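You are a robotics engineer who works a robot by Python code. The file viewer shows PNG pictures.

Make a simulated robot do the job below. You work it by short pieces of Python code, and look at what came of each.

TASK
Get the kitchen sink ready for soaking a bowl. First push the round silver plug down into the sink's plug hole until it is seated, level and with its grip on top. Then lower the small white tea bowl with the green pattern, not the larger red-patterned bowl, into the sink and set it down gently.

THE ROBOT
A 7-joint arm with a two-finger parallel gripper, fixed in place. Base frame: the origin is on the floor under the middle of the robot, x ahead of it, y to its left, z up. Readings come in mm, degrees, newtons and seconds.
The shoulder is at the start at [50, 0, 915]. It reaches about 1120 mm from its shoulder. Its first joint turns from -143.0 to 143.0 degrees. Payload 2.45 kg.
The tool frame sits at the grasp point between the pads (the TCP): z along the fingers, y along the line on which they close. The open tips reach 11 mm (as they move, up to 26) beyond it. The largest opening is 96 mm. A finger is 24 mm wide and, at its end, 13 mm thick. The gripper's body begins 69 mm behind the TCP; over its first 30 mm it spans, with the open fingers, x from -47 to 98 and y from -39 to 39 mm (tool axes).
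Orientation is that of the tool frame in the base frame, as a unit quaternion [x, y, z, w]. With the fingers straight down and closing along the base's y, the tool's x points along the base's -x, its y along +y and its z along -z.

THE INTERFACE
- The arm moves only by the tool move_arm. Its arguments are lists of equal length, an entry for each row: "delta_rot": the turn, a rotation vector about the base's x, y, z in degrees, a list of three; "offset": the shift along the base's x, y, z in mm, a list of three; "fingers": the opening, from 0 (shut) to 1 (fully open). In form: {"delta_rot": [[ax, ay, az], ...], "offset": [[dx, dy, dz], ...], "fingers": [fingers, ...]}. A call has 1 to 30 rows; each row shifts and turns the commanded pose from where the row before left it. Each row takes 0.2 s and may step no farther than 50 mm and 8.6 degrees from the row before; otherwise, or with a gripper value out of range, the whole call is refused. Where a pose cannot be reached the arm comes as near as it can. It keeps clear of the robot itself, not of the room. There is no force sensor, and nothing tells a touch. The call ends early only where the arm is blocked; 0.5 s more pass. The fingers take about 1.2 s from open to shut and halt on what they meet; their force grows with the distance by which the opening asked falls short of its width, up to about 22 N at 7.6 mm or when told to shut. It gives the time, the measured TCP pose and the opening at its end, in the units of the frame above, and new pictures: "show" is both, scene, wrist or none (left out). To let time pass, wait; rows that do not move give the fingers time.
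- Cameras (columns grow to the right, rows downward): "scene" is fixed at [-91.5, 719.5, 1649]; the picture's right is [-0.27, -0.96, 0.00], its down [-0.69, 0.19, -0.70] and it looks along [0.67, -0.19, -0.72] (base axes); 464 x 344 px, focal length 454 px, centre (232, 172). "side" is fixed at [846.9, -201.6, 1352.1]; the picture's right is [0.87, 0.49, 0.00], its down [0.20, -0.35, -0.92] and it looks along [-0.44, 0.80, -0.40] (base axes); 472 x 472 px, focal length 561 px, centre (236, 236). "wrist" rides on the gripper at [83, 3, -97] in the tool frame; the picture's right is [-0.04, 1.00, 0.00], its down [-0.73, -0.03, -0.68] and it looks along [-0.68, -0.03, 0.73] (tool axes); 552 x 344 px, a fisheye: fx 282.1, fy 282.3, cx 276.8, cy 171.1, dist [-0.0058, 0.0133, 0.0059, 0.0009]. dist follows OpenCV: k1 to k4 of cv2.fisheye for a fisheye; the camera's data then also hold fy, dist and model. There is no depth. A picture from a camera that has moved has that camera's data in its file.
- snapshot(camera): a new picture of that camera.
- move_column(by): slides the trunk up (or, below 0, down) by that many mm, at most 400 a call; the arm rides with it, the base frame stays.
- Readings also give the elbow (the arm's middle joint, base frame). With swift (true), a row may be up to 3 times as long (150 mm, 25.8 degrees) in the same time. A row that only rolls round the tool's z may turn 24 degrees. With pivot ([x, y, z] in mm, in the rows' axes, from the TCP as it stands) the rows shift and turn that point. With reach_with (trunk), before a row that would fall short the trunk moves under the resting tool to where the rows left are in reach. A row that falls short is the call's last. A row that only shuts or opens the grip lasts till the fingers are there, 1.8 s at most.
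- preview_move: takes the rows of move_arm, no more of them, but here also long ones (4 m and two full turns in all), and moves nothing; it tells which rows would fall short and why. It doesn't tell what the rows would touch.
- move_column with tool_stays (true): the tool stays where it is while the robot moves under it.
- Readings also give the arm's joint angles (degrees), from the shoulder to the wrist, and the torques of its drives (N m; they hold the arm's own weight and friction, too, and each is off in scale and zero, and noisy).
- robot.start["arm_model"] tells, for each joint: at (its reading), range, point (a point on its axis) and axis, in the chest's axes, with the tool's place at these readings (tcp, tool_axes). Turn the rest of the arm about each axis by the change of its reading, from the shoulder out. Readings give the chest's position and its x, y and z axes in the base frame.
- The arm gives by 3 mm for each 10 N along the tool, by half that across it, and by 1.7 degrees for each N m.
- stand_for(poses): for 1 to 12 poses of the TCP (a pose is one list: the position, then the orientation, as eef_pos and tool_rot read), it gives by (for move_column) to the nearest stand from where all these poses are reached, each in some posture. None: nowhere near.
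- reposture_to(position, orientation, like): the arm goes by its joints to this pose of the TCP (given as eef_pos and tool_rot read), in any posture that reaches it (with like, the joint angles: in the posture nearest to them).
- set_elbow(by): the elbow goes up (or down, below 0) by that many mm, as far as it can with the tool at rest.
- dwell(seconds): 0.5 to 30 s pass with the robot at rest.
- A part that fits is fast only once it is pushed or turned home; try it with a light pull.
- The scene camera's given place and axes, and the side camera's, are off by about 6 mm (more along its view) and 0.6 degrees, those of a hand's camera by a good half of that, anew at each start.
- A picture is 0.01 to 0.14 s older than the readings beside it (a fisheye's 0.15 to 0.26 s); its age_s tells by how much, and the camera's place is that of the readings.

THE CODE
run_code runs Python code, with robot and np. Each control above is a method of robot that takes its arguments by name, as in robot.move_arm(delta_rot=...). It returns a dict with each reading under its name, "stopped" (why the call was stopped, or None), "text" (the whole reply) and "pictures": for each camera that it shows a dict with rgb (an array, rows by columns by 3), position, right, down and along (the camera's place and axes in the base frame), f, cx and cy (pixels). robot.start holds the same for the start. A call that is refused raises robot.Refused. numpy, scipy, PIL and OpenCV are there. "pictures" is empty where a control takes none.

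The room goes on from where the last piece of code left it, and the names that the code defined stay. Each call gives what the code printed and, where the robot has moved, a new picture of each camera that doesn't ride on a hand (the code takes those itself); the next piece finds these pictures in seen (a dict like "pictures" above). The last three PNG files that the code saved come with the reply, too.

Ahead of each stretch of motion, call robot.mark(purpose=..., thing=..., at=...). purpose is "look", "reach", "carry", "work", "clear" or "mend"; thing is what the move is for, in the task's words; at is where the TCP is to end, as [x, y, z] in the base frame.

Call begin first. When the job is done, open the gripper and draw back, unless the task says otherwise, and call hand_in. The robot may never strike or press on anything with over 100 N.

Request:
begin()

```text
The code runs in /workdir/runs/start0.
time: 0.0
eef_pos: [381.9, 313.8, 1163.1]
tool_rot: [0.0, 1.0, -0.001, 0.001]
finger_gap: 95.9
joint angles: [-53.0, 4.7, 6.6, 18.2, -12.9, 30.8, 49.1]
joint torques: [0.08, -12.45, -2.59, -4.49, 0.09, -0.02, 0.05]
elbow: [230.8, 138.1, 1463.0]
trunk travel left (down, up): [-575.0, 65.0]
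chest position: [0.4, 0.2, 999.1]
chest axes: [[1.0, 0.0, 0.0], [0.0, 1.0, -0.0002], [0.0, 0.0002, 1.0]]
at 0 s; pictures: scene, side
```

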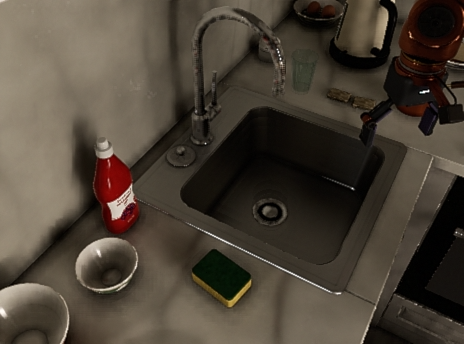

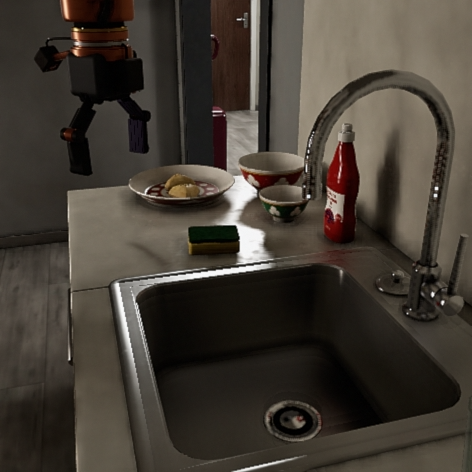

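```python
from PIL import Image
import cv2
s=robot.start
for k,v in s.items():
    if k not in('pictures','text'): print(k,v)
for n,p in s['pictures'].items():
    print(n,{k:v for k,v in p.items() if k!='rgb'})
def save(p,name,box=None,scale=3,gamma=1.0):
    a=p['rgb'] if isinstance(p,dict) else p
    if gamma!=1: a=(255*(a/255.)**gamma).astype(np.uint8)
    im=Image.fromarray(a)
    if box: im=im.crop(box)
    im=im.resize((int(im.width*scale),int(im.height*scale)),Image.BICUBIC); im.save(name)
save(s['pictures']['scene'],'scene.png',gamma=0.7)
save(s['pictures']['side'],'side.png',scale=2.5,gamma=0.7)
w=robot.snapshot(camera='wrist')
print(w.keys())
W0=w['pictures']['wrist']
print({k:v for k,v in W0.items() if k!='rgb'})
save(W0,'wrist.png',scale=2.5,gamma=0.7)
```

```text
stopped None
time 0.0
eef_pos [381.9, 313.8, 1163.1]
tool_rot [0.0, 1.0, -0.001, 0.001]
finger_gap 95.9
joint angles [-53.0, 4.7, 6.6, 18.2, -12.9, 30.8, 49.1]
joint torques [0.08, -12.45, -2.59, -4.49, 0.09, -0.02, 0.05]
elbow [230.8, 138.1, 1463.0]
trunk travel left (down, up) [-575.0, 65.0]
chest position [0.4, 0.2, 999.1]
chest axes [[1.0, 0.0, 0.0], [0.0, 1.0, -0.0002], [0.0, 0.0002, 1.0]]
arm_model {'at': [-53.02, 4.72, 6.64, 18.21, -12.88, 30.85, 49.12], 'range': [[-141.0, 141.0], [-24.0, 37.0], [-36.0, 36.0], [-17.0, 37.0], [-164.0, 164.0], [-39.0, 39.0], [-172.0, 172.0]], 'point': [[50.0, -0.2, -84.9], [60.3, 13.5, 138.3], [87.2, 35.8, 273.0], [233.2, 140.8, 462.9], [278.7, 193.5, 466.0], [382.7, 313.6, 375.8], [382.7, 313.7, 315.8]], 'axis': [[0.0, 0.0002, -1.0], [-2.3966, 1.8046, 0.0004], [1.1664, 1.5492, -0.4894], [-2.9745, 2.5213, 0.8916], [0.6537, 0.7555, 0.0444], [-2.2687, 1.9629, 0.0007], [-0.0001, 0.0002, -1.0]], 'slides': [False, False, False, False, False, False, False], 'tcp':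 [382.7, 313.7, 164.2], 'tool_axes': [[-1.0, -0.0003, 0.0001], [-0.0003, 1.0, 0.0002], [-0.0001, 0.0002, -1.0]]}
scene {'position': array([ -91.5,  719.5, 1649. ]), 'right': array([-0.2674, -0.9636,  0.    ]), 'down': array([-0.6909,  0.1917, -0.6971]), 'along': array([ 0.6717, -0.1864, -0.717 ]), 'f': 454.0, 'cx': 232.0, 'cy': 172.0, 'age_s': 0.105}
wrist {'position': array([ 299.9,  318. , 1260.7]), 'right': array([3.920e-02, 9.992e-01, 1.000e-04]), 'down': array([ 0.7346, -0.0289,  0.678 ]), 'along': array([ 0.6774, -0.0264, -0.7351]), 'f': 282.1, 'cx': 276.8, 'cy': 171.1, 'fy': 282.3, 'dist': array([-0.0058,  0.0133,  0.0059,  0.0009]), 'model': 'fisheye', 'age_s': 0.196}
side {'position': array([ 846.9, -201.6, 1352.1]), 'right': array([0.8741, 0.4858, 0.    ]), 'down': array([ 0.1959, -0.3524, -0.9151]), 'along': array([-0.4446,  0.7999, -0.4032]), 'f': 560.6, 'cx': 236.0, 'cy': 236.0, 'age_s': 0.053}
dict_keys(['stopped', 'text', 'taken', 'pictures'])
{'position': array([ 299.9,  318. , 1260.7]), 'right': array([3.920e-02, 9.992e-01, 1.000e-04]), 'down': array([ 0.7346, -0.0289,  0.678 ]), 'along': array([ 0.6774, -0.0264, -0.7351]), 'f': 282.1, 'cx': 276.8, 'cy': 171.1, 'fy': 282.3, 'dist': array([-0.0058,  0.0133,  0.0059,  0.0009]), 'model': 'fisheye', 'age_s': 0.196}
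at 0 s; pictures: scene.png, side.png, wrist.png
```

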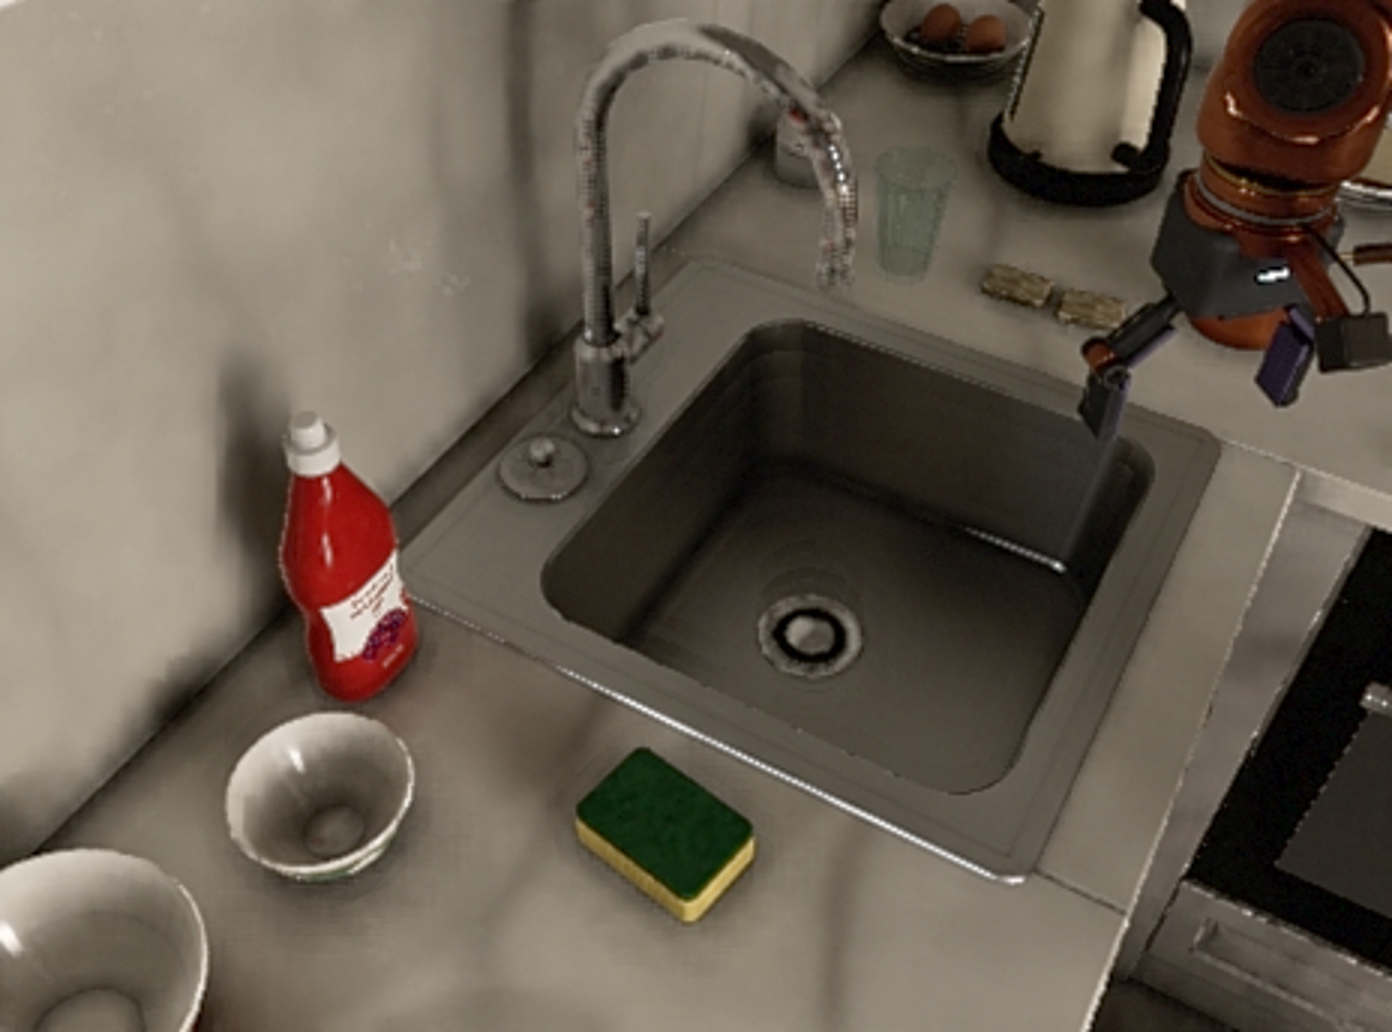

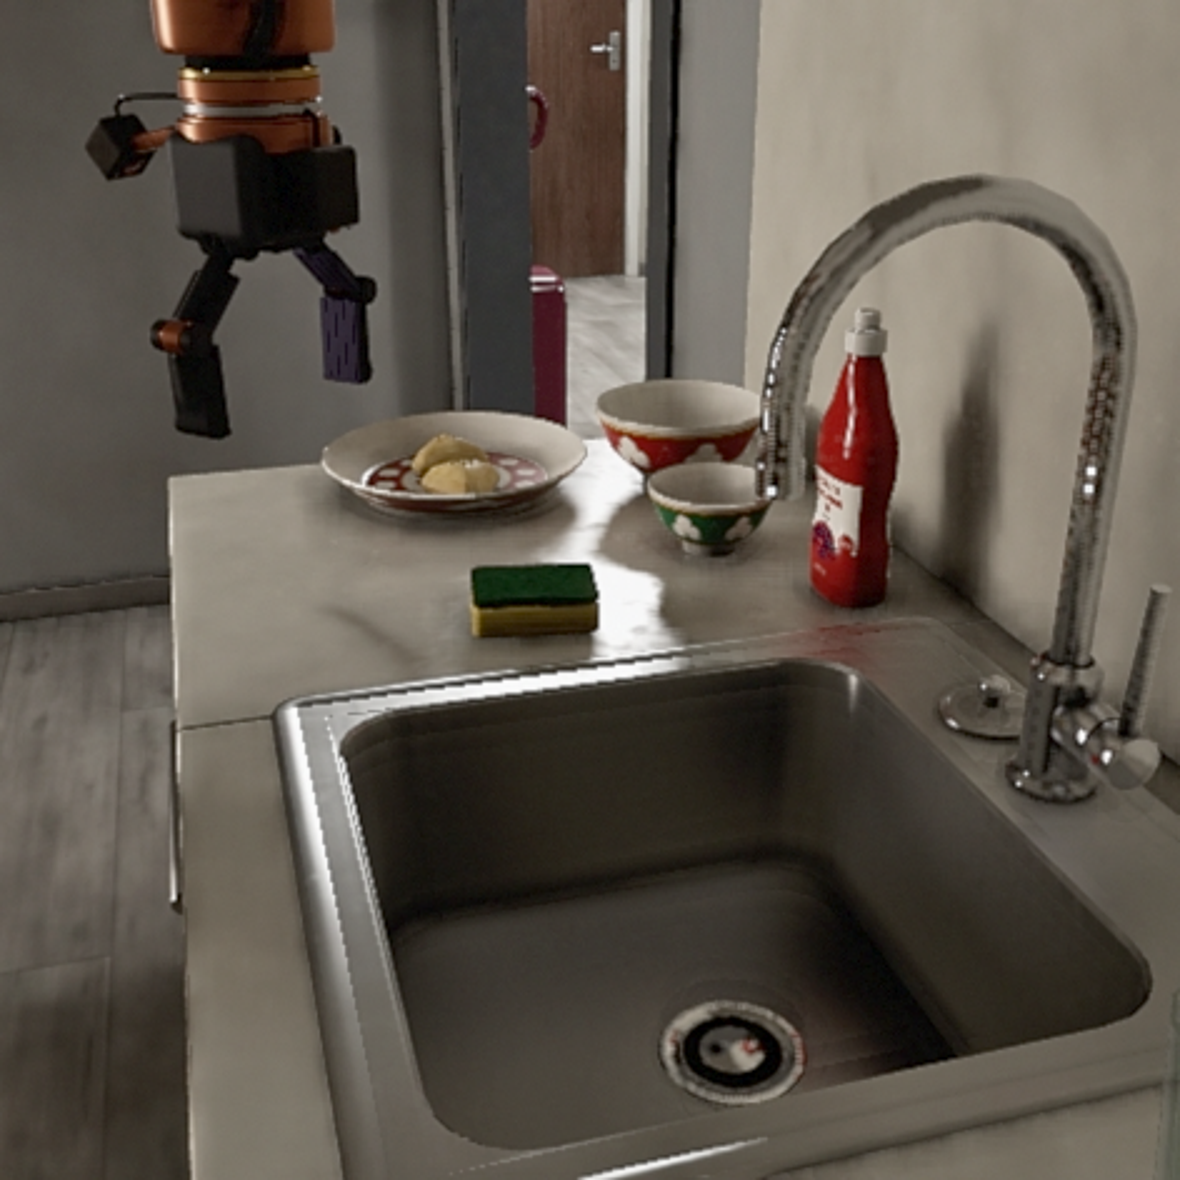

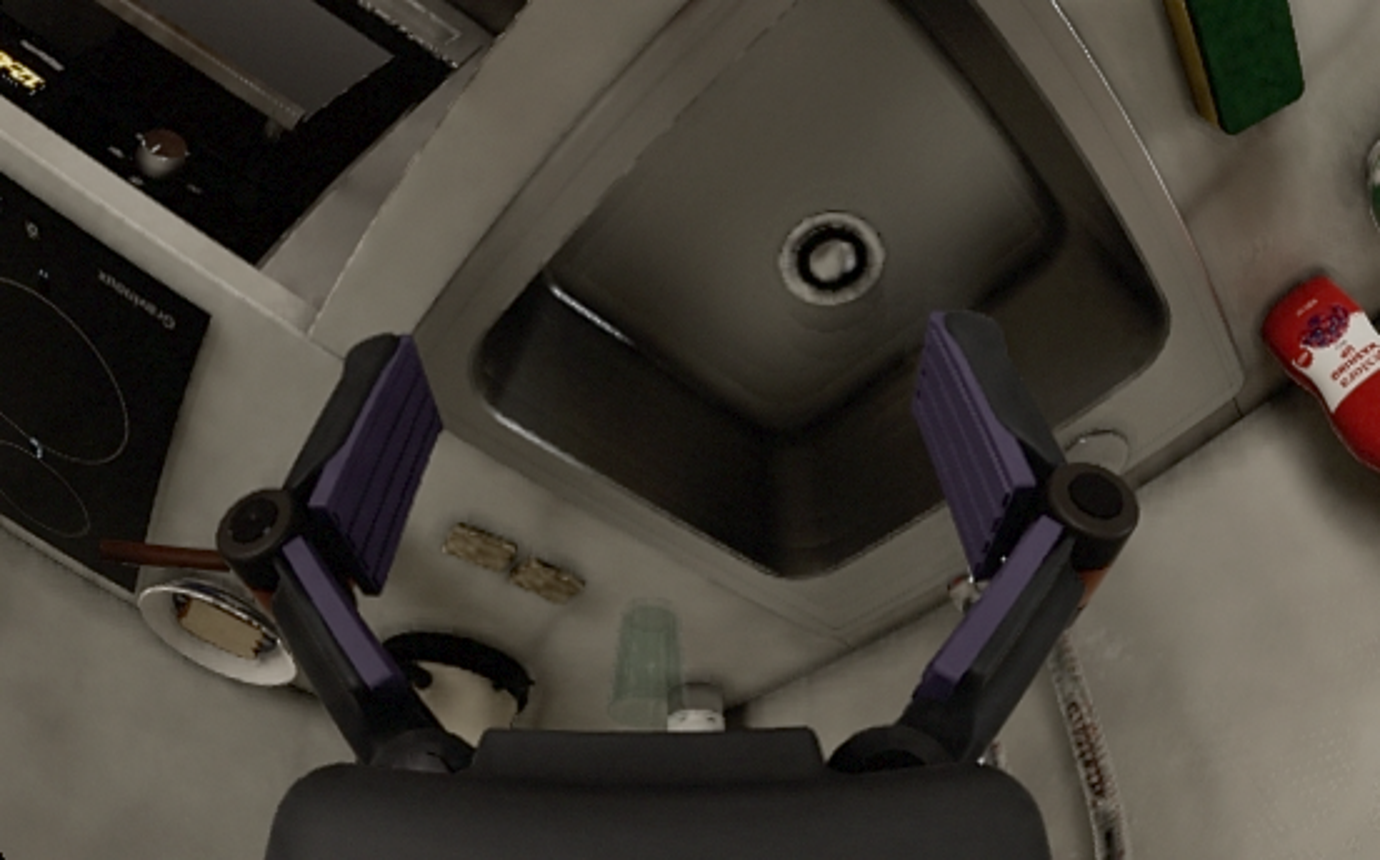

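```python
SC=s['pictures']['scene']; SD=s['pictures']['side']
def ray(c,u,v):
    if c.get('model')=='fisheye':
        K=np.array([[c['f'],0,c['cx']],[0,c['fy'],c['cy']],[0,0,1]])
        x,y=cv2.fisheye.undistortPoints(np.array([[[u,v]]],float),K,np.array(c['dist'],float))[0,0]
    else:
        x=(u-c['cx'])/c['f']; y=(v-c['cy'])/c['f']
    d=x*np.array(c['right'])+y*np.array(c['down'])+np.array(c['along'])
    return np.array(c['position'],float),d/np.linalg.norm(d)
def proj(c,P):
    P=np.atleast_2d(np.array(P,float))-c['position']
    X=np.stack([P@c['right'],P@c['down'],P@c['along']],1)
    if c.get('model')=='fisheye':
        r=np.hypot(X[:,0],X[:,1]); th=np.arctan2(r,X[:,2]); k=c['dist']
        td=th*(1+k[0]*th**2+k[1]*th**4+k[2]*th**6+k[3]*th**8)
        return np.stack([c['cx']+c['f']*td*X[:,0]/r,c['cy']+c['fy']*td*X[:,1]/r],1)
    return np.stack([c['cx']+c['f']*X[:,0]/X[:,2],c['cy']+c['f']*X[:,1]/X[:,2]],1)
def tri(*obs):
    A=np.zeros((3,3));b=np.zeros(3);R=[]
    for c,u,v in obs:
        o,d=ray(c,u,v);M=np.eye(3)-np.outer(d,d);A+=M;b+=M@o;R.append((o,M))
    P=np.linalg.solve(A,b)
    return P.round(1),[round(float(np.linalg.norm(M@(P-o))),1) for o,M in R]
def onz(c,u,v,z):
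    o,d=ray(c,u,v);return (o+d*(z-o[2])/d[2]).round(1)
sc=lambda u,v:(SC,u/3,v/3)
sd=lambda u,v:(SD,u/2.5,v/2.5)
w0=lambda u,v:(W0,u/2.5,v/2.5)
print('drain',tri(sc(810,635),sd(732,1052),w0(832,258)))
print('knob',tri(sc(542,450),sd(993,689)))
print('plug disc',tri(sc(543,468),sd(990,710)))
print('bottle top',tri(sc(307,418),sd(867,312)))
print('spout end',tri(sc(835,280),sd(780,495)))
print('tap base',tri(sc(605,415),sd(1052,778)))
print('lever top',tri(sc(644,215),sd(1161,590)))
print('bowl rim c',tri(sc(320,793),sd(711,486)))
print('arch top',tri(sc(675,38),sd(985,195)))
save(SC,'a.png',box=(150,120,230,180),scale=14,gamma=0.7)
save(SD,'b.png',box=(360,250,450,330),scale=12,gamma=0.7)
save(SD,'c.png',box=(230,140,330,240),scale=10,gamma=0.7)
```

```text
drain (array([593.1, 427.9, 742.5]), [1.4, 4.0, 5.2])
knob (array([684.3, 627.9, 928. ]), [0.2, 0.2])
plug disc (array([683.3, 629.3, 911. ]), [0.7, 0.7])
bottle top (array([ 532. ,  778. , 1127.5]), [0.3, 0.3])
spout end (array([ 604.1,  431.3, 1108.1]), [1.7, 1.7])
tap base (array([736.1, 568.1, 907.4]), [1.4, 1.4])
lever top (array([ 782.6,  518.8, 1060.3]), [0.8, 0.8])
bowl rim c (array([396.3, 815.6, 958.3]), [1.1, 1.1])
arch top (array([ 671.9,  520. , 1253.3]), [2.8, 2.8])
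at 0 s; pictures: a.png, b.png, c.png
```

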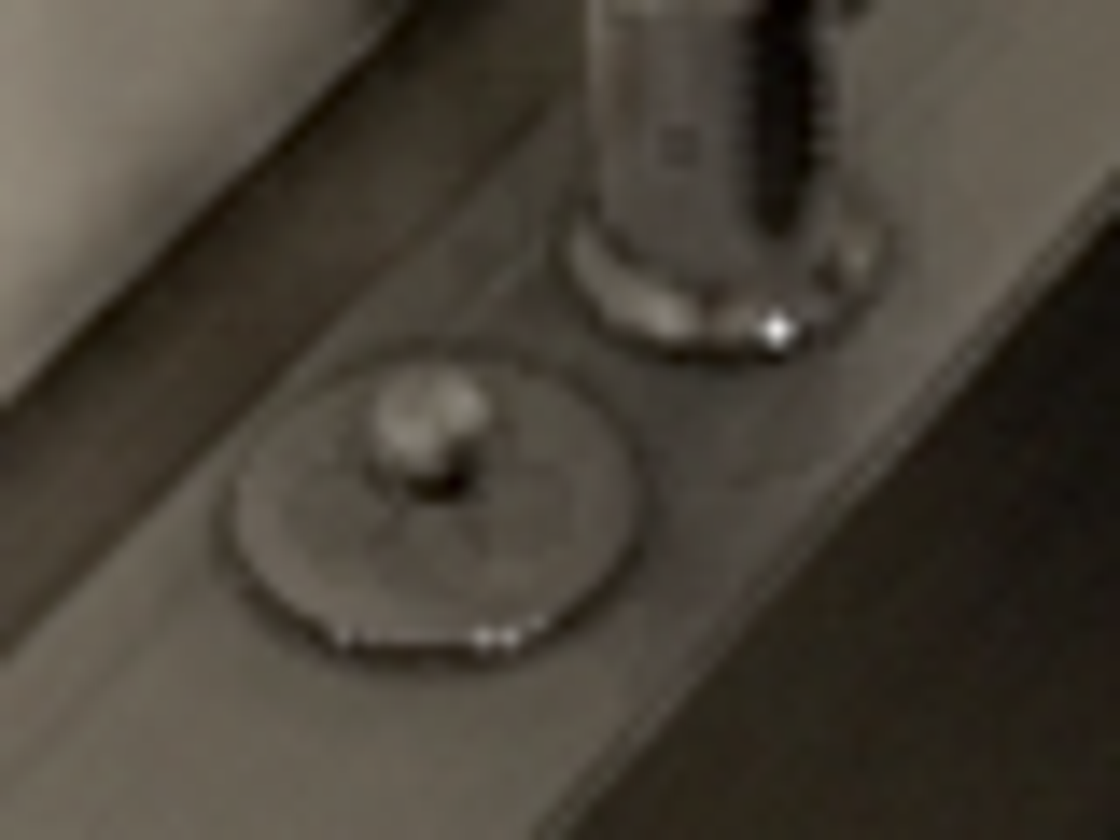

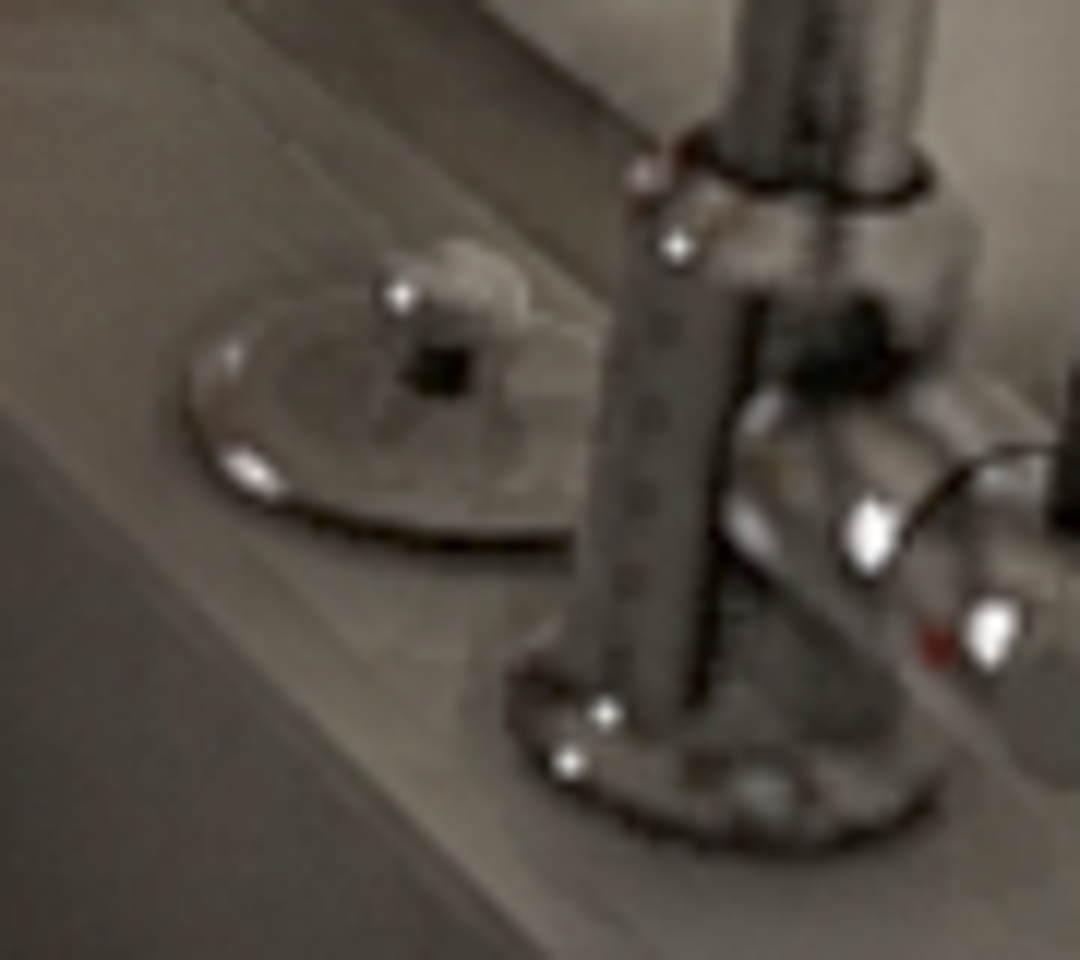

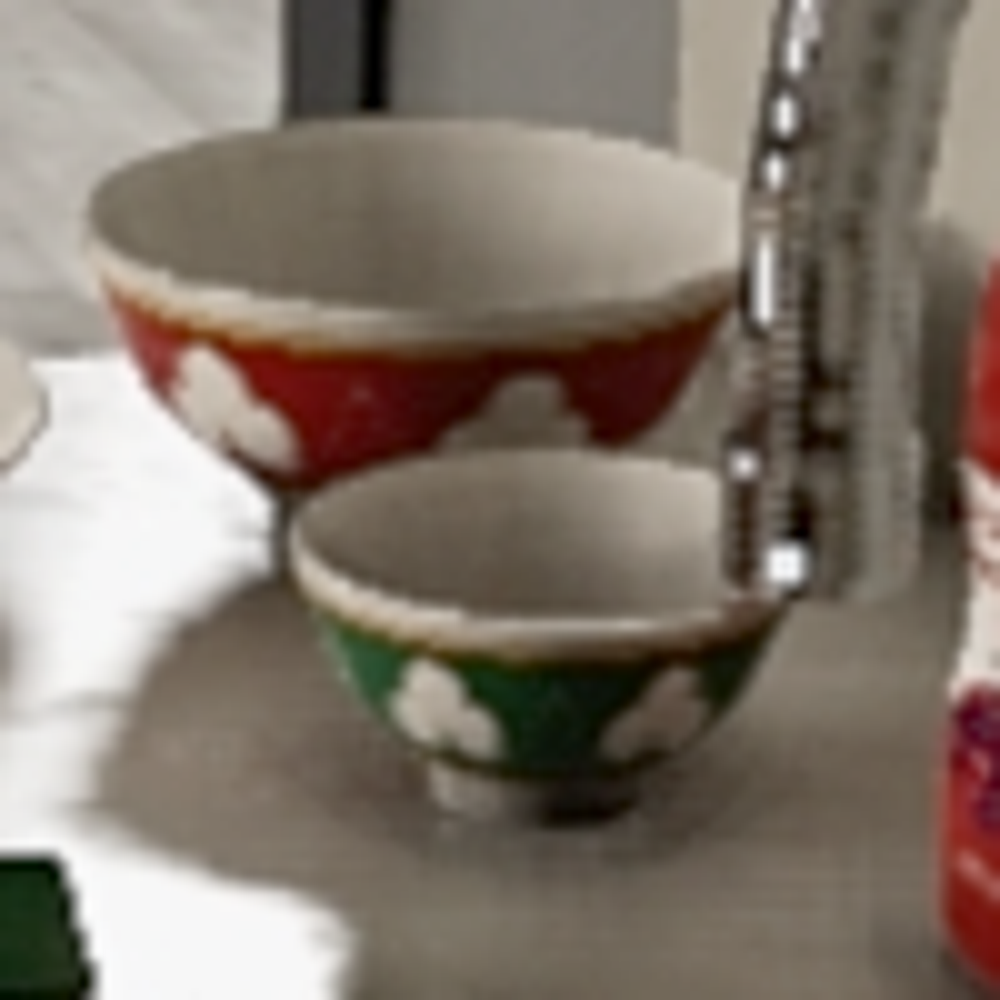

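```python
print('outer corners',tri(sc(1020,878),sd(280,706)),tri(sc(400,575),sd(925,620)))
print('counter seam',tri(sc(1122,912),sd(178,728)))
print('sponge',tri(sc(692,900),sd(472,567)),tri(sc(753,828),sd(473,603)),tri(sc(642,746),sd(598,597)))
for nm,pts in dict(wall=[(50,845),(280,615),(400,500),(560,345),(680,230),(860,55)],front=[(1085,1030),(1122,912),(1298,470)]).items():
    print(nm,[onz(SC,u/3,v/3,900)[:2].tolist() for u,v in pts])
print('wall side',[onz(SD,u/2.5,v/2.5,900)[:2].tolist() for u,v in [(895,545),(1030,650),(1170,765)]])
print('basin edge scene',[onz(SC,u/3,v/3,903)[:2].tolist() for u,v in [(541,580),(560,618),(750,708),(940,792),(1000,780),(1080,625),(1155,475),(1130,432),(970,375),(800,320),(750,333),(650,450)]])
print('basin edge side',[onz(SD,u/2.5,v/2.5,903)[:2].tolist() for u,v in [(342,750),(390,712),(790,658),(860,675),(1148,970),(1125,1018),(520,1148),(435,1120)]])
print('bowl rim',[onz(SC,u/3,v/3,958)[:2].tolist() for u,v in [(226,808),(330,712),(414,775),(310,878)]])
print('big bowl',tri(sc(75,960),sd(682,404)))
print('bowl foot',onz(SD,230+54,140+79,900), tri(sc(333,831),(SD,230+54,140+76)))
print('plug rim',[onz(SC,150+u/14,120+v/14,911)[:2].tolist() for u,v in [(230,510),(440,355),(645,500),(440,655)]])
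print('drain rim',[onz(SC,u/3,v/3,742)[:2].tolist() for u,v in [(757,635),(810,593),(863,635),(810,677)]])
save(SC,'a.png',box=(245,185,295,235),scale=20,gamma=0.7)
save(SD,'b.png',box=(255,385,335,455),scale=14,gamma=0.7)
save(W0,'c.png',box=(300,70,365,140),scale=14,gamma=0.7)
```

```text
outer corners (array([261.5, 419.4, 902.4]), [2.4, 2.4]) (array([603.5, 751. , 908.1]), [0.9, 0.9])
counter seam (array([223.2, 367.8, 901. ]), [0.3, 0.3])
sponge (array([284.4, 619.5, 933.9]), [2.3, 2.3]) (array([319.9, 570.2, 931.6]), [0.5, 0.5]) (array([395.2, 620.8, 932.5]), [1.3, 1.3])
wall [[442.8, 987.6], [594.6, 838.4], [688.3, 741.4], [842.7, 583.6], [984.7, 436.9], [1268.3, 147.6]]
front [[164.2, 422.0], [223.8, 367.6], [531.5, 51.2]]
wall side [[531.6, 907.4], [681.6, 756.3], [795.9, 634.5]]
basin edge scene [[574.8, 652.1], [535.7, 646.0], [424.3, 538.7], [329.0, 441.2], [327.1, 400.6], [430.8, 292.1], [554.1, 165.5], [604.8, 160.3], [706.1, 256.6], [816.6, 371.6], [810.8, 419.9], [688.3, 541.4]]
basin edge side [[336.5, 394.4], [333.2, 449.4], [535.5, 653.4], [588.1, 652.3], [816.9, 417.4], [813.3, 375.8], [606.9, 170.1], [566.9, 165.8]]
bowl rim [[399.6, 868.8], [453.1, 804.2], [393.0, 759.8], [340.3, 824.9]]
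big bowl (array([308.7, 941.7, 985.1]), [0.5, 0.5])
bowl foot [394.5 824.6 900. ] (array([398.4, 815.8, 910.9]), [0.3, 0.3])
plug rim [[690.1, 662.2], [718.5, 620.9], [673.9, 594.7], [646.9, 634.9]]
drain rim [[607.3, 471.4], [640.3, 412.3], [583.1, 383.9], [552.6, 442.2]]
at 0 s; pictures: a.png, b.png, c.png
```

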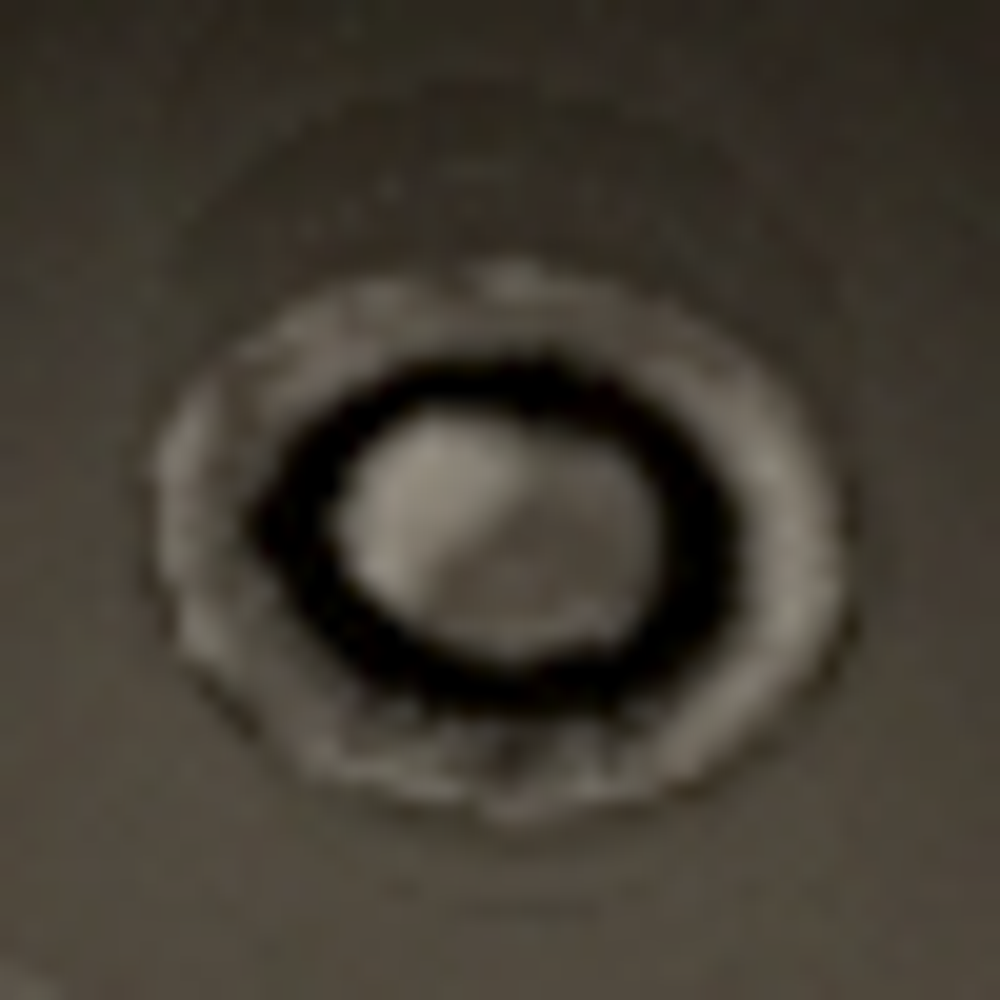

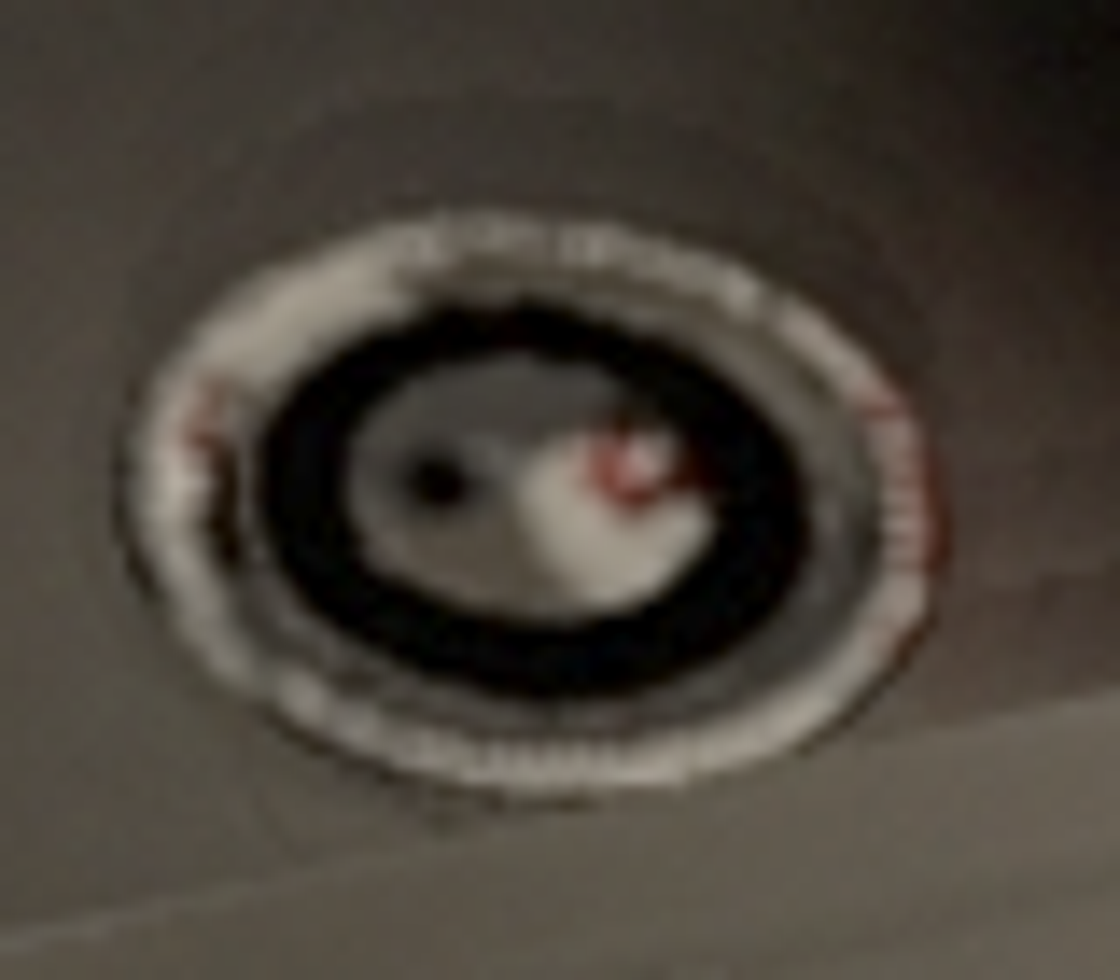

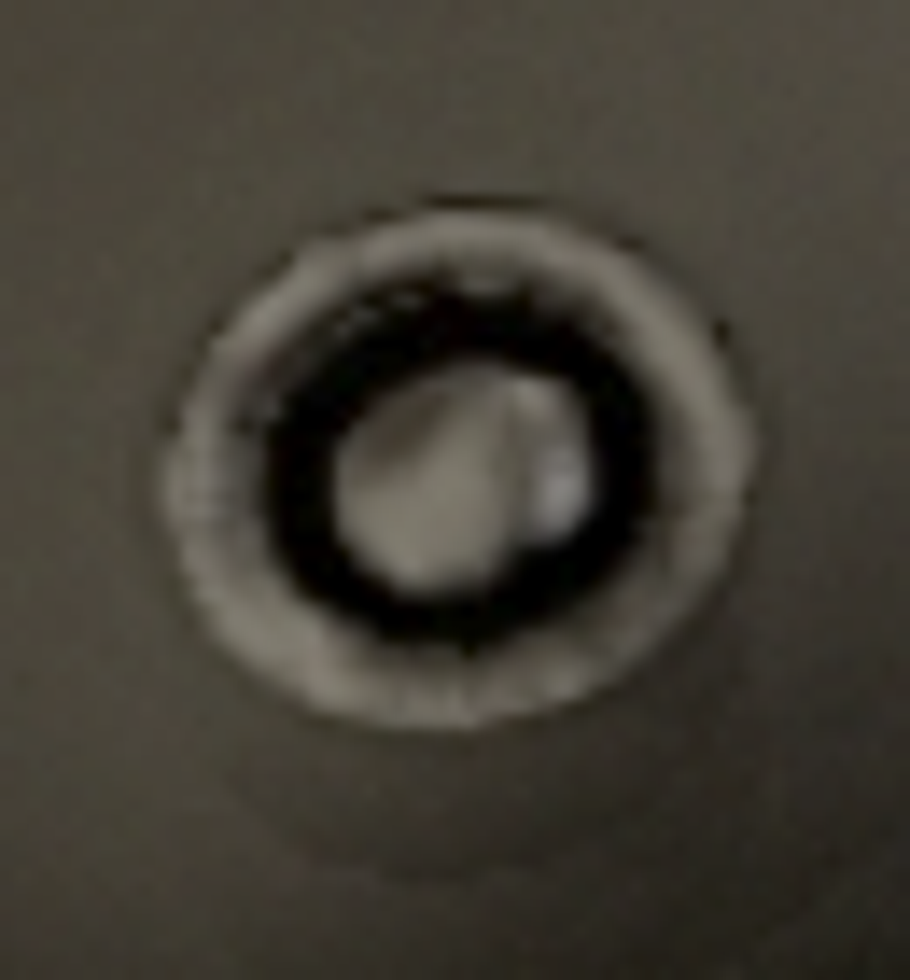

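```python
from scipy.spatial.transform import Rotation as Ro
R0=Ro.from_quat([0,1,0,0])
def ori(yaw,tilt=0,roll=0):
    # yaw: heading of tool -x (away from camera); tilt: fingers lean toward heading
    return Ro.from_euler('z',yaw,degrees=True)*Ro.from_euler('x',roll,degrees=True)*Ro.from_euler('y',-tilt,degrees=True)*R0
print(ori(44.5,20).as_matrix().round(2))
def pose(p,R): return [float(x) for x in p]+[float(x) for x in R.as_quat()]
for t in (0,10,20,30,40,50,60):
    out=[]
    for p in ([684,628,945],[593,428,780],[360,780,950]):
        try:
            r=robot.stand_for(poses=[pose(p,ori(44.5,t))]); out.append(r['text'])
        except Exception as e: out.append(repr(e))
    print(t,out)
```

```text
[[-0.67 -0.7   0.24]
 [-0.66  0.71  0.24]
 [-0.34  0.   -0.94]]
0 ['by: None', 'by: 0.0', 'by: None']
10 ['by: None', 'by: 0.0', 'by: None']
20 ['by: None', 'by: 0.0', 'by: None']
30 ['by: None', 'by: 0.0', 'by: 0.0']
40 ['by: 0.0', 'by: 0.0', 'by: 0.0']
50 ['by: 0.0', 'by: 0.0', 'by: 0.0']
60 ['by: 0.0', 'by: 0.0', 'by: 0.0']
at 0 s; pictures: scene, side
```

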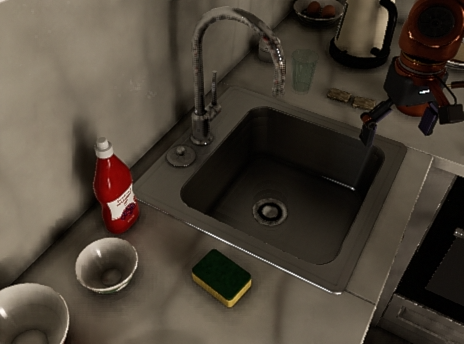

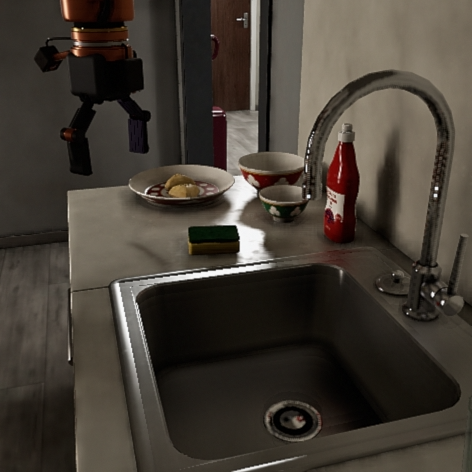

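```python
from scipy.optimize import least_squares
L=69.7
Rz=lambda a:Ro.from_euler('z',a,degrees=True).as_matrix()
Ry=lambda a:Ro.from_euler('y',a,degrees=True).as_matrix()
Rx=lambda a:Ro.from_euler('x',a,degrees=True).as_matrix()
def _r(ax,a):
    c,s_=np.cos(np.radians(a)),np.sin(np.radians(a))
    return np.array({'x':[[1,0,0],[0,c,-s_],[0,s_,c]],'y':[[c,0,s_],[0,1,0],[-s_,0,c]],'z':[[c,-s_,0],[s_,c,0],[0,0,1]]}[ax])
def fk(q,cz=999.1):
    p=np.array([50.2,0,cz]);R=_r('z',-q[0]);P=[p-[0,0,85]];Rs=[R]
    def hinge(ax,a,l):
        nonlocal p,R
        P.append(p.copy());R=R@_r(ax,a);Rs.append(R);p=p+R[:,2]*l
    for i in range(3):hinge('y',q[1],L)
    for i in range(2):hinge('x',q[2],L)
    for i in range(4):hinge('y',q[3],L)
    hinge('z',q[4],62)
    hinge('y',q[5],L);hinge('y',q[5],L);hinge('y',q[5],60)
    hinge('z',q[6],151.6)
    return p,R,np.array(P),Rs
q0=np.array(s['arm_model']['at'])
p,R,P,Rs=fk(q0);print(p,R.round(3),(P-[0,0,999.1]).round(1),sep='\n')
```

```text
[ 382.97416462  314.02949533 1163.35604387]
[[-1. -0.  0.]
 [-0.  1.  0.]
 [-0.  0. -1.]]
[[ 50.2   0.  -85. ]
 [ 50.2   0.    0. ]
 [ 53.7   4.6  69.5]
 [ 60.5  13.7 138.2]
 [ 70.8  27.3 205.8]
 [ 87.4  36.  272.9]
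 [110.2  39.6 338.7]
 [144.5  60.  395.9]
 [187.   94.9 438.7]
 [233.3 141.  462.8]
 [278.9 193.7 465.9]
 [319.4 240.5 468.7]
 [359.6 287.  435.7]
 [383.  314.  375.9]
 [383.  314.  315.9]]
at 0 s; pictures: none, as the robot has not moved
```

```python
A=np.radians(44.5); N=np.array([np.cos(A),np.sin(A),0]); T=np.array([-np.sin(A),np.cos(A),0]); Z=np.array([0,0,1.])
ntz=lambda n,t,z:n*N+t*T+z*Z
tontz=lambda p:np.array([np.dot(p,N),np.dot(p,T),p[2]]).round(1)
tap=[ntz(923,-111,z) for z in np.arange(905,1158,10)]+[ntz(828+95*np.cos(a),-112,1160+95*np.sin(a)) for a in np.linspace(0,np.pi,30)]+[ntz(733,-114,z) for z in np.arange(1160,1105,-10)]
tap=np.array(tap)
from PIL import ImageDraw
def overlay(c,pts,name,box=None,scale=3,gamma=0.7,r=1.5):
    a=(255*(c['rgb']/255.)**gamma).astype(np.uint8);im=Image.fromarray(a)
    if box is None: box=(0,0,im.width,im.height)
    im=im.crop(box);im=im.resize((int(im.width*scale),int(im.height*scale)),Image.BICUBIC);d=ImageDraw.Draw(im)
    for PP,col in pts:
        for u,v in proj(c,PP):
            x,y=(u-box[0])*scale,(v-box[1])*scale;d.ellipse([x-r,y-r,x+r,y+r],fill=col)
    im.save(name)
overlay(SC,[(tap,'red'),(P,'cyan')],'a.png',scale=2.5,r=2);overlay(SD,[(tap,'red'),(P,'cyan')],'b.png',scale=2,r=2)
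rng=np.array(s['arm_model']['range'])
def ik(pos,R,cz=999.1,qi=None,q3=None,w=1e-3):
    qi=q0 if qi is None else qi
    Rm=R.as_matrix()
    def f(q):
        p,Rr,_,_=fk(q,cz)
        e=[p-pos,Ro.from_matrix(Rr@Rm.T).as_rotvec()*300,w*(q-qi)*np.array([1,3,2,4,1,3,1])]
        if q3 is not None:e.append([(q[2]-q3)*5])
        return np.concatenate(e)
    r=least_squares(f,np.clip(qi,rng[:,0]+.01,rng[:,1]-.01),bounds=(rng[:,0],rng[:,1]))
    return r.x,np.linalg.norm(r.fun[:6])
def armpts(q,cz):
    p,R,P,_=fk(q,cz);P=np.vstack([P,p-R[:,2]*100])
    return np.vstack([np.linspace(P[i],P[i+1],6) for i in range(len(P)-1)])
def tapclear(q,cz):
    return np.linalg.norm(armpts(q,cz)[:,None]-tap[None],axis=2).min()-14-45
for cz in (1060,999,900,800,700,600):
  for tilt in (25,30,33,36,40):
    R=ori(44.5,tilt);pos=np.array([684,628,928])-R.as_matrix()[:,2]*17
    q,e=ik(pos,R,cz,qi=np.array([-45,15,0,10,0,15,0.]),q3=0)
    print(cz,tilt,q.round(1),round(e,1),round(tapclear(q,cz)))
```

```text
1060 25 [-44.8  31.7  -0.   -4.9  -0.1  25.6   0.3] 24.5 21
1060 30 [-44.8  31.8  -0.   -4.8  -0.1  24.3   0.3] 7.6 21
1060 33 [-44.8  30.    0.   -1.4  -0.2  20.9   0.3] 0.0 21
1060 36 [-44.8  27.7   0.    2.9  -0.2  16.5   0.4] 0.0 22
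1060 40 [-44.8  26.1   0.    6.2  -0.3  12.3   0.5] 0.0 23
999 25 [-44.8  30.   -0.   -5.   -0.1  27.1   0.3] 30.1 22
999 30 [-44.8  30.2  -0.   -4.9  -0.1  25.8   0.3] 12.9 21
999 33 [-44.8  30.3  -0.   -4.8  -0.2  25.    0.3] 2.7 22
999 36 [-44.8  26.9   0.    1.2  -0.2  19.5   0.3] 0.0 22
999 40 [-44.8  24.9   0.    5.2  -0.3  14.8   0.4] 0.0 24
900 25 [-44.8  27.5  -0.   -5.   -0.1  28.9   0.2] 46.9 23
900 30 [-44.8  27.6  -0.   -4.9  -0.1  27.7   0.3] 29.3 23
900 33 [-44.8  27.7  -0.   -4.8  -0.2  27.    0.3] 18.8 23
900 36 [-44.8  27.7  -0.   -4.7  -0.2  26.2   0.3] 8.5 23
900 40 [-44.8  25.    0.    0.3  -0.2  21.2   0.3] 0.0 23
800 25 [-44.8  25.1  -0.   -4.9  -0.1  30.2   0.2] 72.7 23
800 30 [-44.8  25.1  -0.   -4.8  -0.1  29.    0.2] 54.9 23
800 33 [-44.8  25.2  -0.   -4.7  -0.2  28.4   0.2] 44.3 23
800 36 [-44.8  25.3  -0.   -4.7  -0.2  27.6   0.3] 33.7 23
800 40 [-44.8  25.4  -0.   -4.6  -0.2  26.7   0.3] 19.8 24
700 25 [-44.8  22.8  -0.   -4.8  -0.1  30.9   0.2] 106.3 33
700 30 [-44.8  22.9  -0.   -4.7  -0.1  29.8   0.2] 88.4 33
700 33 [-44.8  22.9  -0.   -4.6  -0.2  29.1   0.2] 77.7 33
700 36 [-44.8  23.   -0.   -4.6  -0.2  28.4   0.2] 67.1 33
700 40 [-44.8  23.1  -0.   -4.5  -0.2  27.5   0.2] 53.0 34
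600 25 [-44.8  20.8  -0.   -4.7  -0.1  31.1   0.2] 146.8 63
600 30 [-44.8  20.8  -0.   -4.6  -0.1  30.    0.2] 128.8 62
600 33 [-44.8  20.9  -0.   -4.5  -0.2  29.4   0.2] 118.1 61
600 36 [-44.8  20.9  -0.   -4.5  -0.2  28.7   0.2] 107.4 61
600 40 [-44.8  21.   -0.   -4.4  -0.2  27.8   0.2] 93.3 61
at 0 s; pictures: a.png, b.png
```

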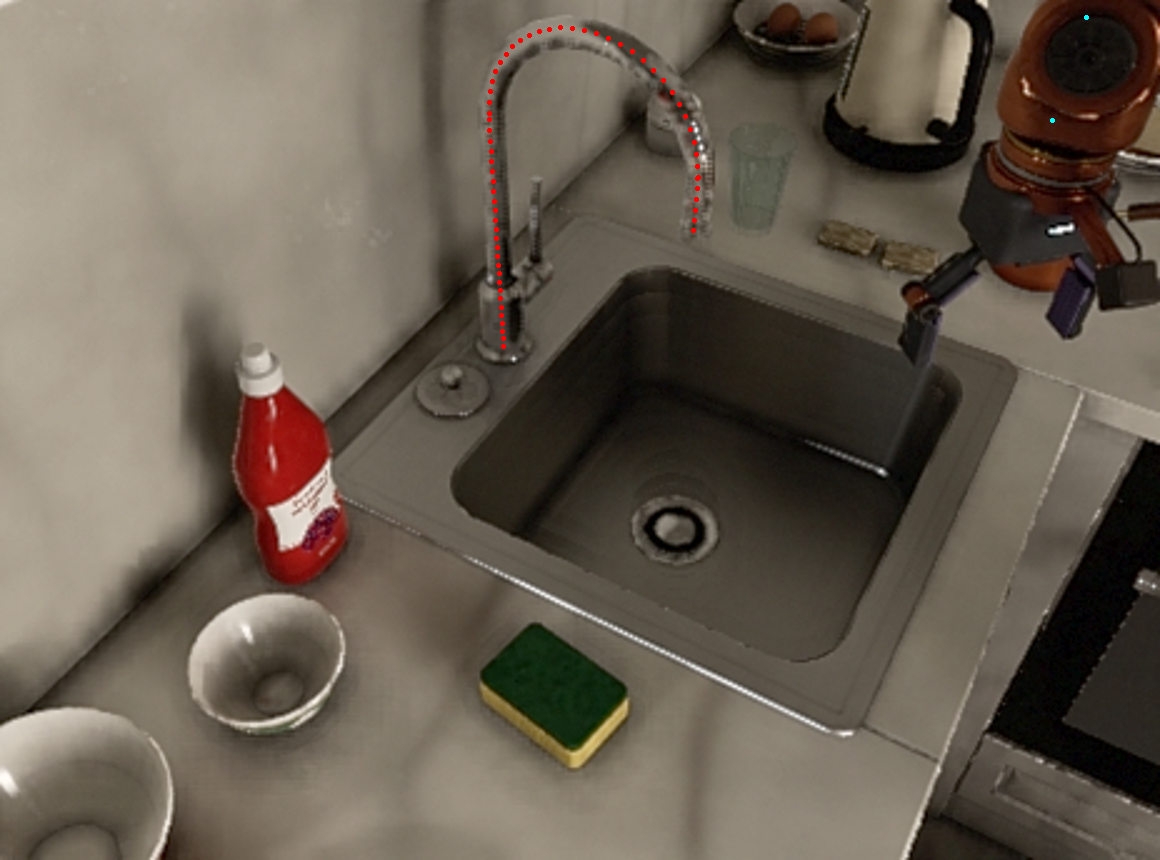

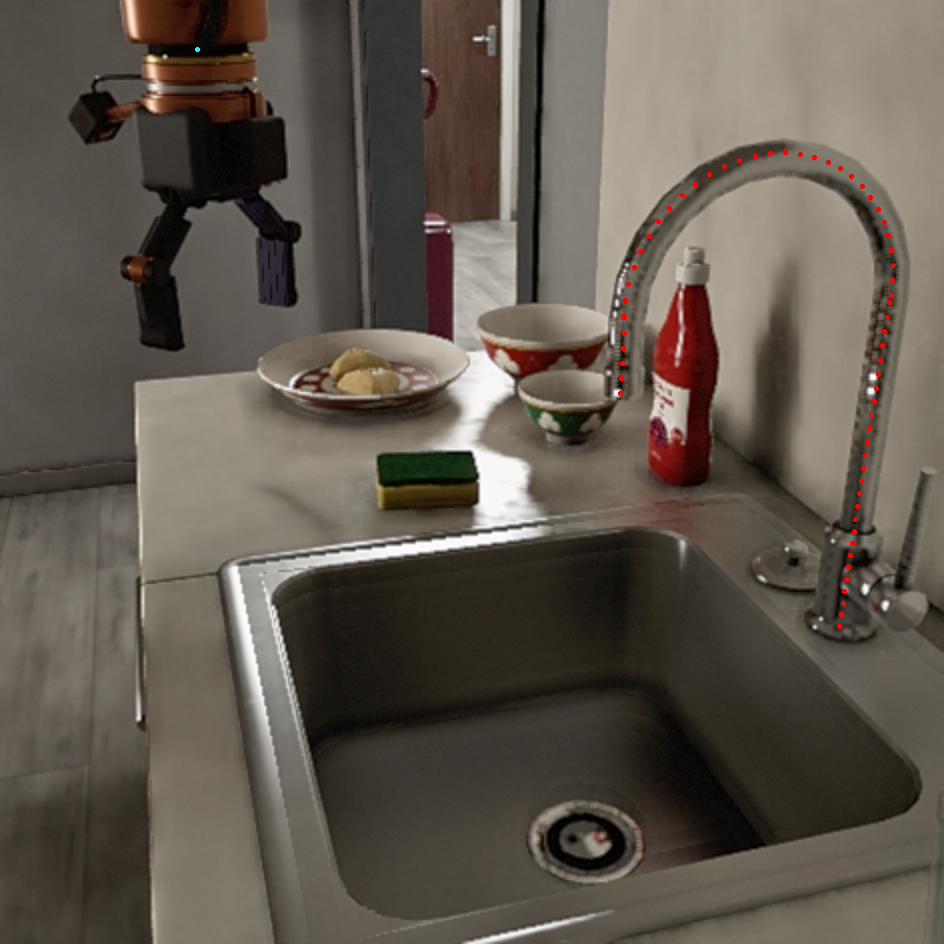

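```python
from scipy.spatial.transform import Slerp
from scipy.interpolate import CubicSpline, PchipInterpolator
cmd=dict(p=np.array([382.8,314.0,1163.2]),R=R0,f=1.0)
def plan(wps,n=None,speed=32,rspeed=6.0,start=None):
    st=start or cmd
    Ps=np.array([st['p']]+[w[0] for w in wps],float);Rs=[st['R']]+[w[1] for w in wps];Fs=[st['f']]+[w[2] for w in wps]
    d=[max(np.linalg.norm(Ps[i+1]-Ps[i])/speed,np.degrees((Rs[i+1]*Rs[i].inv()).magnitude())/rspeed,1e-3) for i in range(len(wps))]
    S=np.concatenate([[0],np.cumsum(d)])
    if n is None:n=int(np.ceil(S[-1]*1.25))+1
    x=np.linspace(0,1,n+1);v=np.minimum(1,np.minimum((x[:-1]+.5/n),(1-x[:-1]-.5/n))/.22);u=np.concatenate([[0],np.cumsum(v)]);u=np.clip(u/u[-1]*S[-1],0,S[-1])
    pp=PchipInterpolator(S,Ps)(u);rr=Slerp(S,Ro.concatenate(Rs))(u);ff=np.interp(u,S,Fs)
    rows=dict(offset=np.diff(pp,axis=0).round(3).tolist(),delta_rot=[np.degrees((rr[i+1]*rr[i].inv()).as_rotvec()).round(4).tolist() for i in range(n)],fingers=[float(round(x,4)) for x in ff[1:]])
    return dict(rows=rows,pp=pp,rr=rr,ff=ff)
log=[]
last=dict(s)
def go(pl,show='wrist'):
    global last
    r=robot.move_arm(**pl['rows'],show=show)
    cmd.update(p=pl['pp'][-1].copy(),R=pl['rr'][-1],f=float(pl['ff'][-1]))
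    last=r;log.append((dict(cmd),r))
    print(r['text']);print('cmd',cmd['p'].round(1),'err',(np.array(r['eef_pos'])-cmd['p']).round(1),'rot err',np.degrees((Ro.from_quat(r['tool_rot'])*cmd['R'].inv()).as_rotvec()).round(2))
    return r
def handpts(p,R,f):
    g=48*f
    pts=[[x,y,z] for x in(-47,0,50) for y in(-39,39) for z in(-69,-100,-125)]+[[x,y,z] for x in(98,104) for y in(-18,22) for z in(-75,-100,-120)]
    pts+=[[x,sg*(g+o),z] for x in(-14,14) for sg in(-1,1) for o,z in((13,26),(0,26),(18,0),(28,-25))]
    return p+R.apply(np.array(pts,float))
def check(pl,q3=None):
    q=np.array(last['joint angles']);cz=last['chest position'][2]
    for p,R,f in zip(pl['pp'],pl['rr'],pl['ff']):
        q,e=ik(p,R,cz,qi=q,q3=q3,w=0.02);H=handpts(p,R,f)
        print(tontz(p),q.round(0),'err',round(e,1),'arm-tap',round(tapclear(q,cz)),'hand-tap',round(np.linalg.norm(H[:,None]-tap[None],axis=2).min()-14),'low',round(H[:,2].min()))
    print('max step',np.linalg.norm(pl['rows']['offset'],axis=1).max().round(1),np.linalg.norm(pl['rows']['delta_rot'],axis=1).max().round(1),len(pl['ff'])-1)
    print(robot.preview_move(**pl['rows'])['text'])
RG=ori(39,37);zg=RG.as_matrix()[:,2]
ball=np.array([684.3,627.9,928.])
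grasp=ball-zg*19
pre=grasp-zg*55
pl=plan([(ntz(700,-5,1075),ori(32,28),0.62),(pre,RG,0.46)])
check(pl)
pl2=plan([(ntz(700,-5,1075),ori(32,28),0.62),(pre,RG,0.46),(grasp,RG,0.46),(grasp+[4,4,20],RG,0.46)])
print(robot.preview_move(**pl2['rows'])['text'])
```

```text
[ 493.1  -44.3 1163.2] [-53.   5.   7.  18. -13.  31.  49.] err 0.0 arm-tap 205 hand-tap 185 low 1137
[ 496.7  -43.1 1161.8] [-53.   5.   7.  18. -13.  31.  49.] err 0.0 arm-tap 203 hand-tap 182 low 1136
[ 507.3  -39.5 1157.5] [-54.   5.   6.  18. -14.  30.  48.] err 0.0 arm-tap 195 hand-tap 175 low 1131
[ 525.1  -33.9 1150.3] [-55.   6.   6.  18. -14.  29.  46.] err 0.0 arm-tap 183 hand-tap 165 low 1122
[ 550.1  -26.9 1140.1] [-56.   6.   6.  18. -16.  27.  44.] err 0.0 arm-tap 166 hand-tap 152 low 1111
[ 578.3  -20.2 1128.4] [-57.   7.   6.  18. -17.  25.  42.] err 0.0 arm-tap 148 hand-tap 141 low 1098
[ 606.5  -14.7 1116.5] [-58.   8.   6.  18. -19.  23.  39.] err 0.0 arm-tap 131 hand-tap 119 low 1086
[ 634.5  -10.4 1104.4] [-58.   8.   6.  18. -21.  21.  36.] err 0.0 arm-tap 115 hand-tap 96 low 1074
[ 662.3   -7.3 1092.1] [-58.   9.   6.  18. -22.  19.  33.] err 0.0 arm-tap 100 hand-tap 78 low 1062
[ 689.7   -5.4 1079.7] [-59.  10.   6.  18. -24.  17.  30.] err 0.0 arm-tap 87 hand-tap 62 low 1050
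[ 717.    -4.7 1067.1] [-59.  11.   6.  18. -25.  16.  28.] err 0.0 arm-tap 74 hand-tap 48 low 1038
[ 744.5   -5.3 1054.3] [-59.  13.   7.  16. -24.  16.  26.] err 0.0 arm-tap 64 hand-tap 46 low 1025
[ 772.2   -7.2 1041.3] [-59.  14.   7.  15. -23.  16.  23.] err 0.0 arm-tap 57 hand-tap 57 low 1012
[ 800.   -10.4 1028.1] [-59.  16.   7.  13. -20.  15.  19.] err 0.0 arm-tap 53 hand-tap 59 low 999
[ 827.8  -14.8 1014.7] [-58.  18.   7.  12. -17.  15.  15.] err 0.0 arm-tap 51 hand-tap 58 low 985
[ 852.4  -19.8 1002.7] [-57.  20.   7.  10. -14.  16.  12.] err 0.0 arm-tap 46 hand-tap 57 low 973
[869.9 -23.9 994.1] [-56.  21.   6.   8. -11.  16.   9.] err 0.0 arm-tap 43 hand-tap 44 low 965
[880.4 -26.6 988.8] [-55.  22.   6.   7. -10.  16.   8.] err 0.0 arm-tap 40 hand-tap 37 low 960
[883.8 -27.5 987.1] [-55.  22.   6.   7.  -9.  16.   7.] err 0.0 arm-tap 39 hand-tap 35 low 958
max step 31.3 5.7 18
every row is in reach
every row is in reach
at 0 s; pictures: scene, side
```

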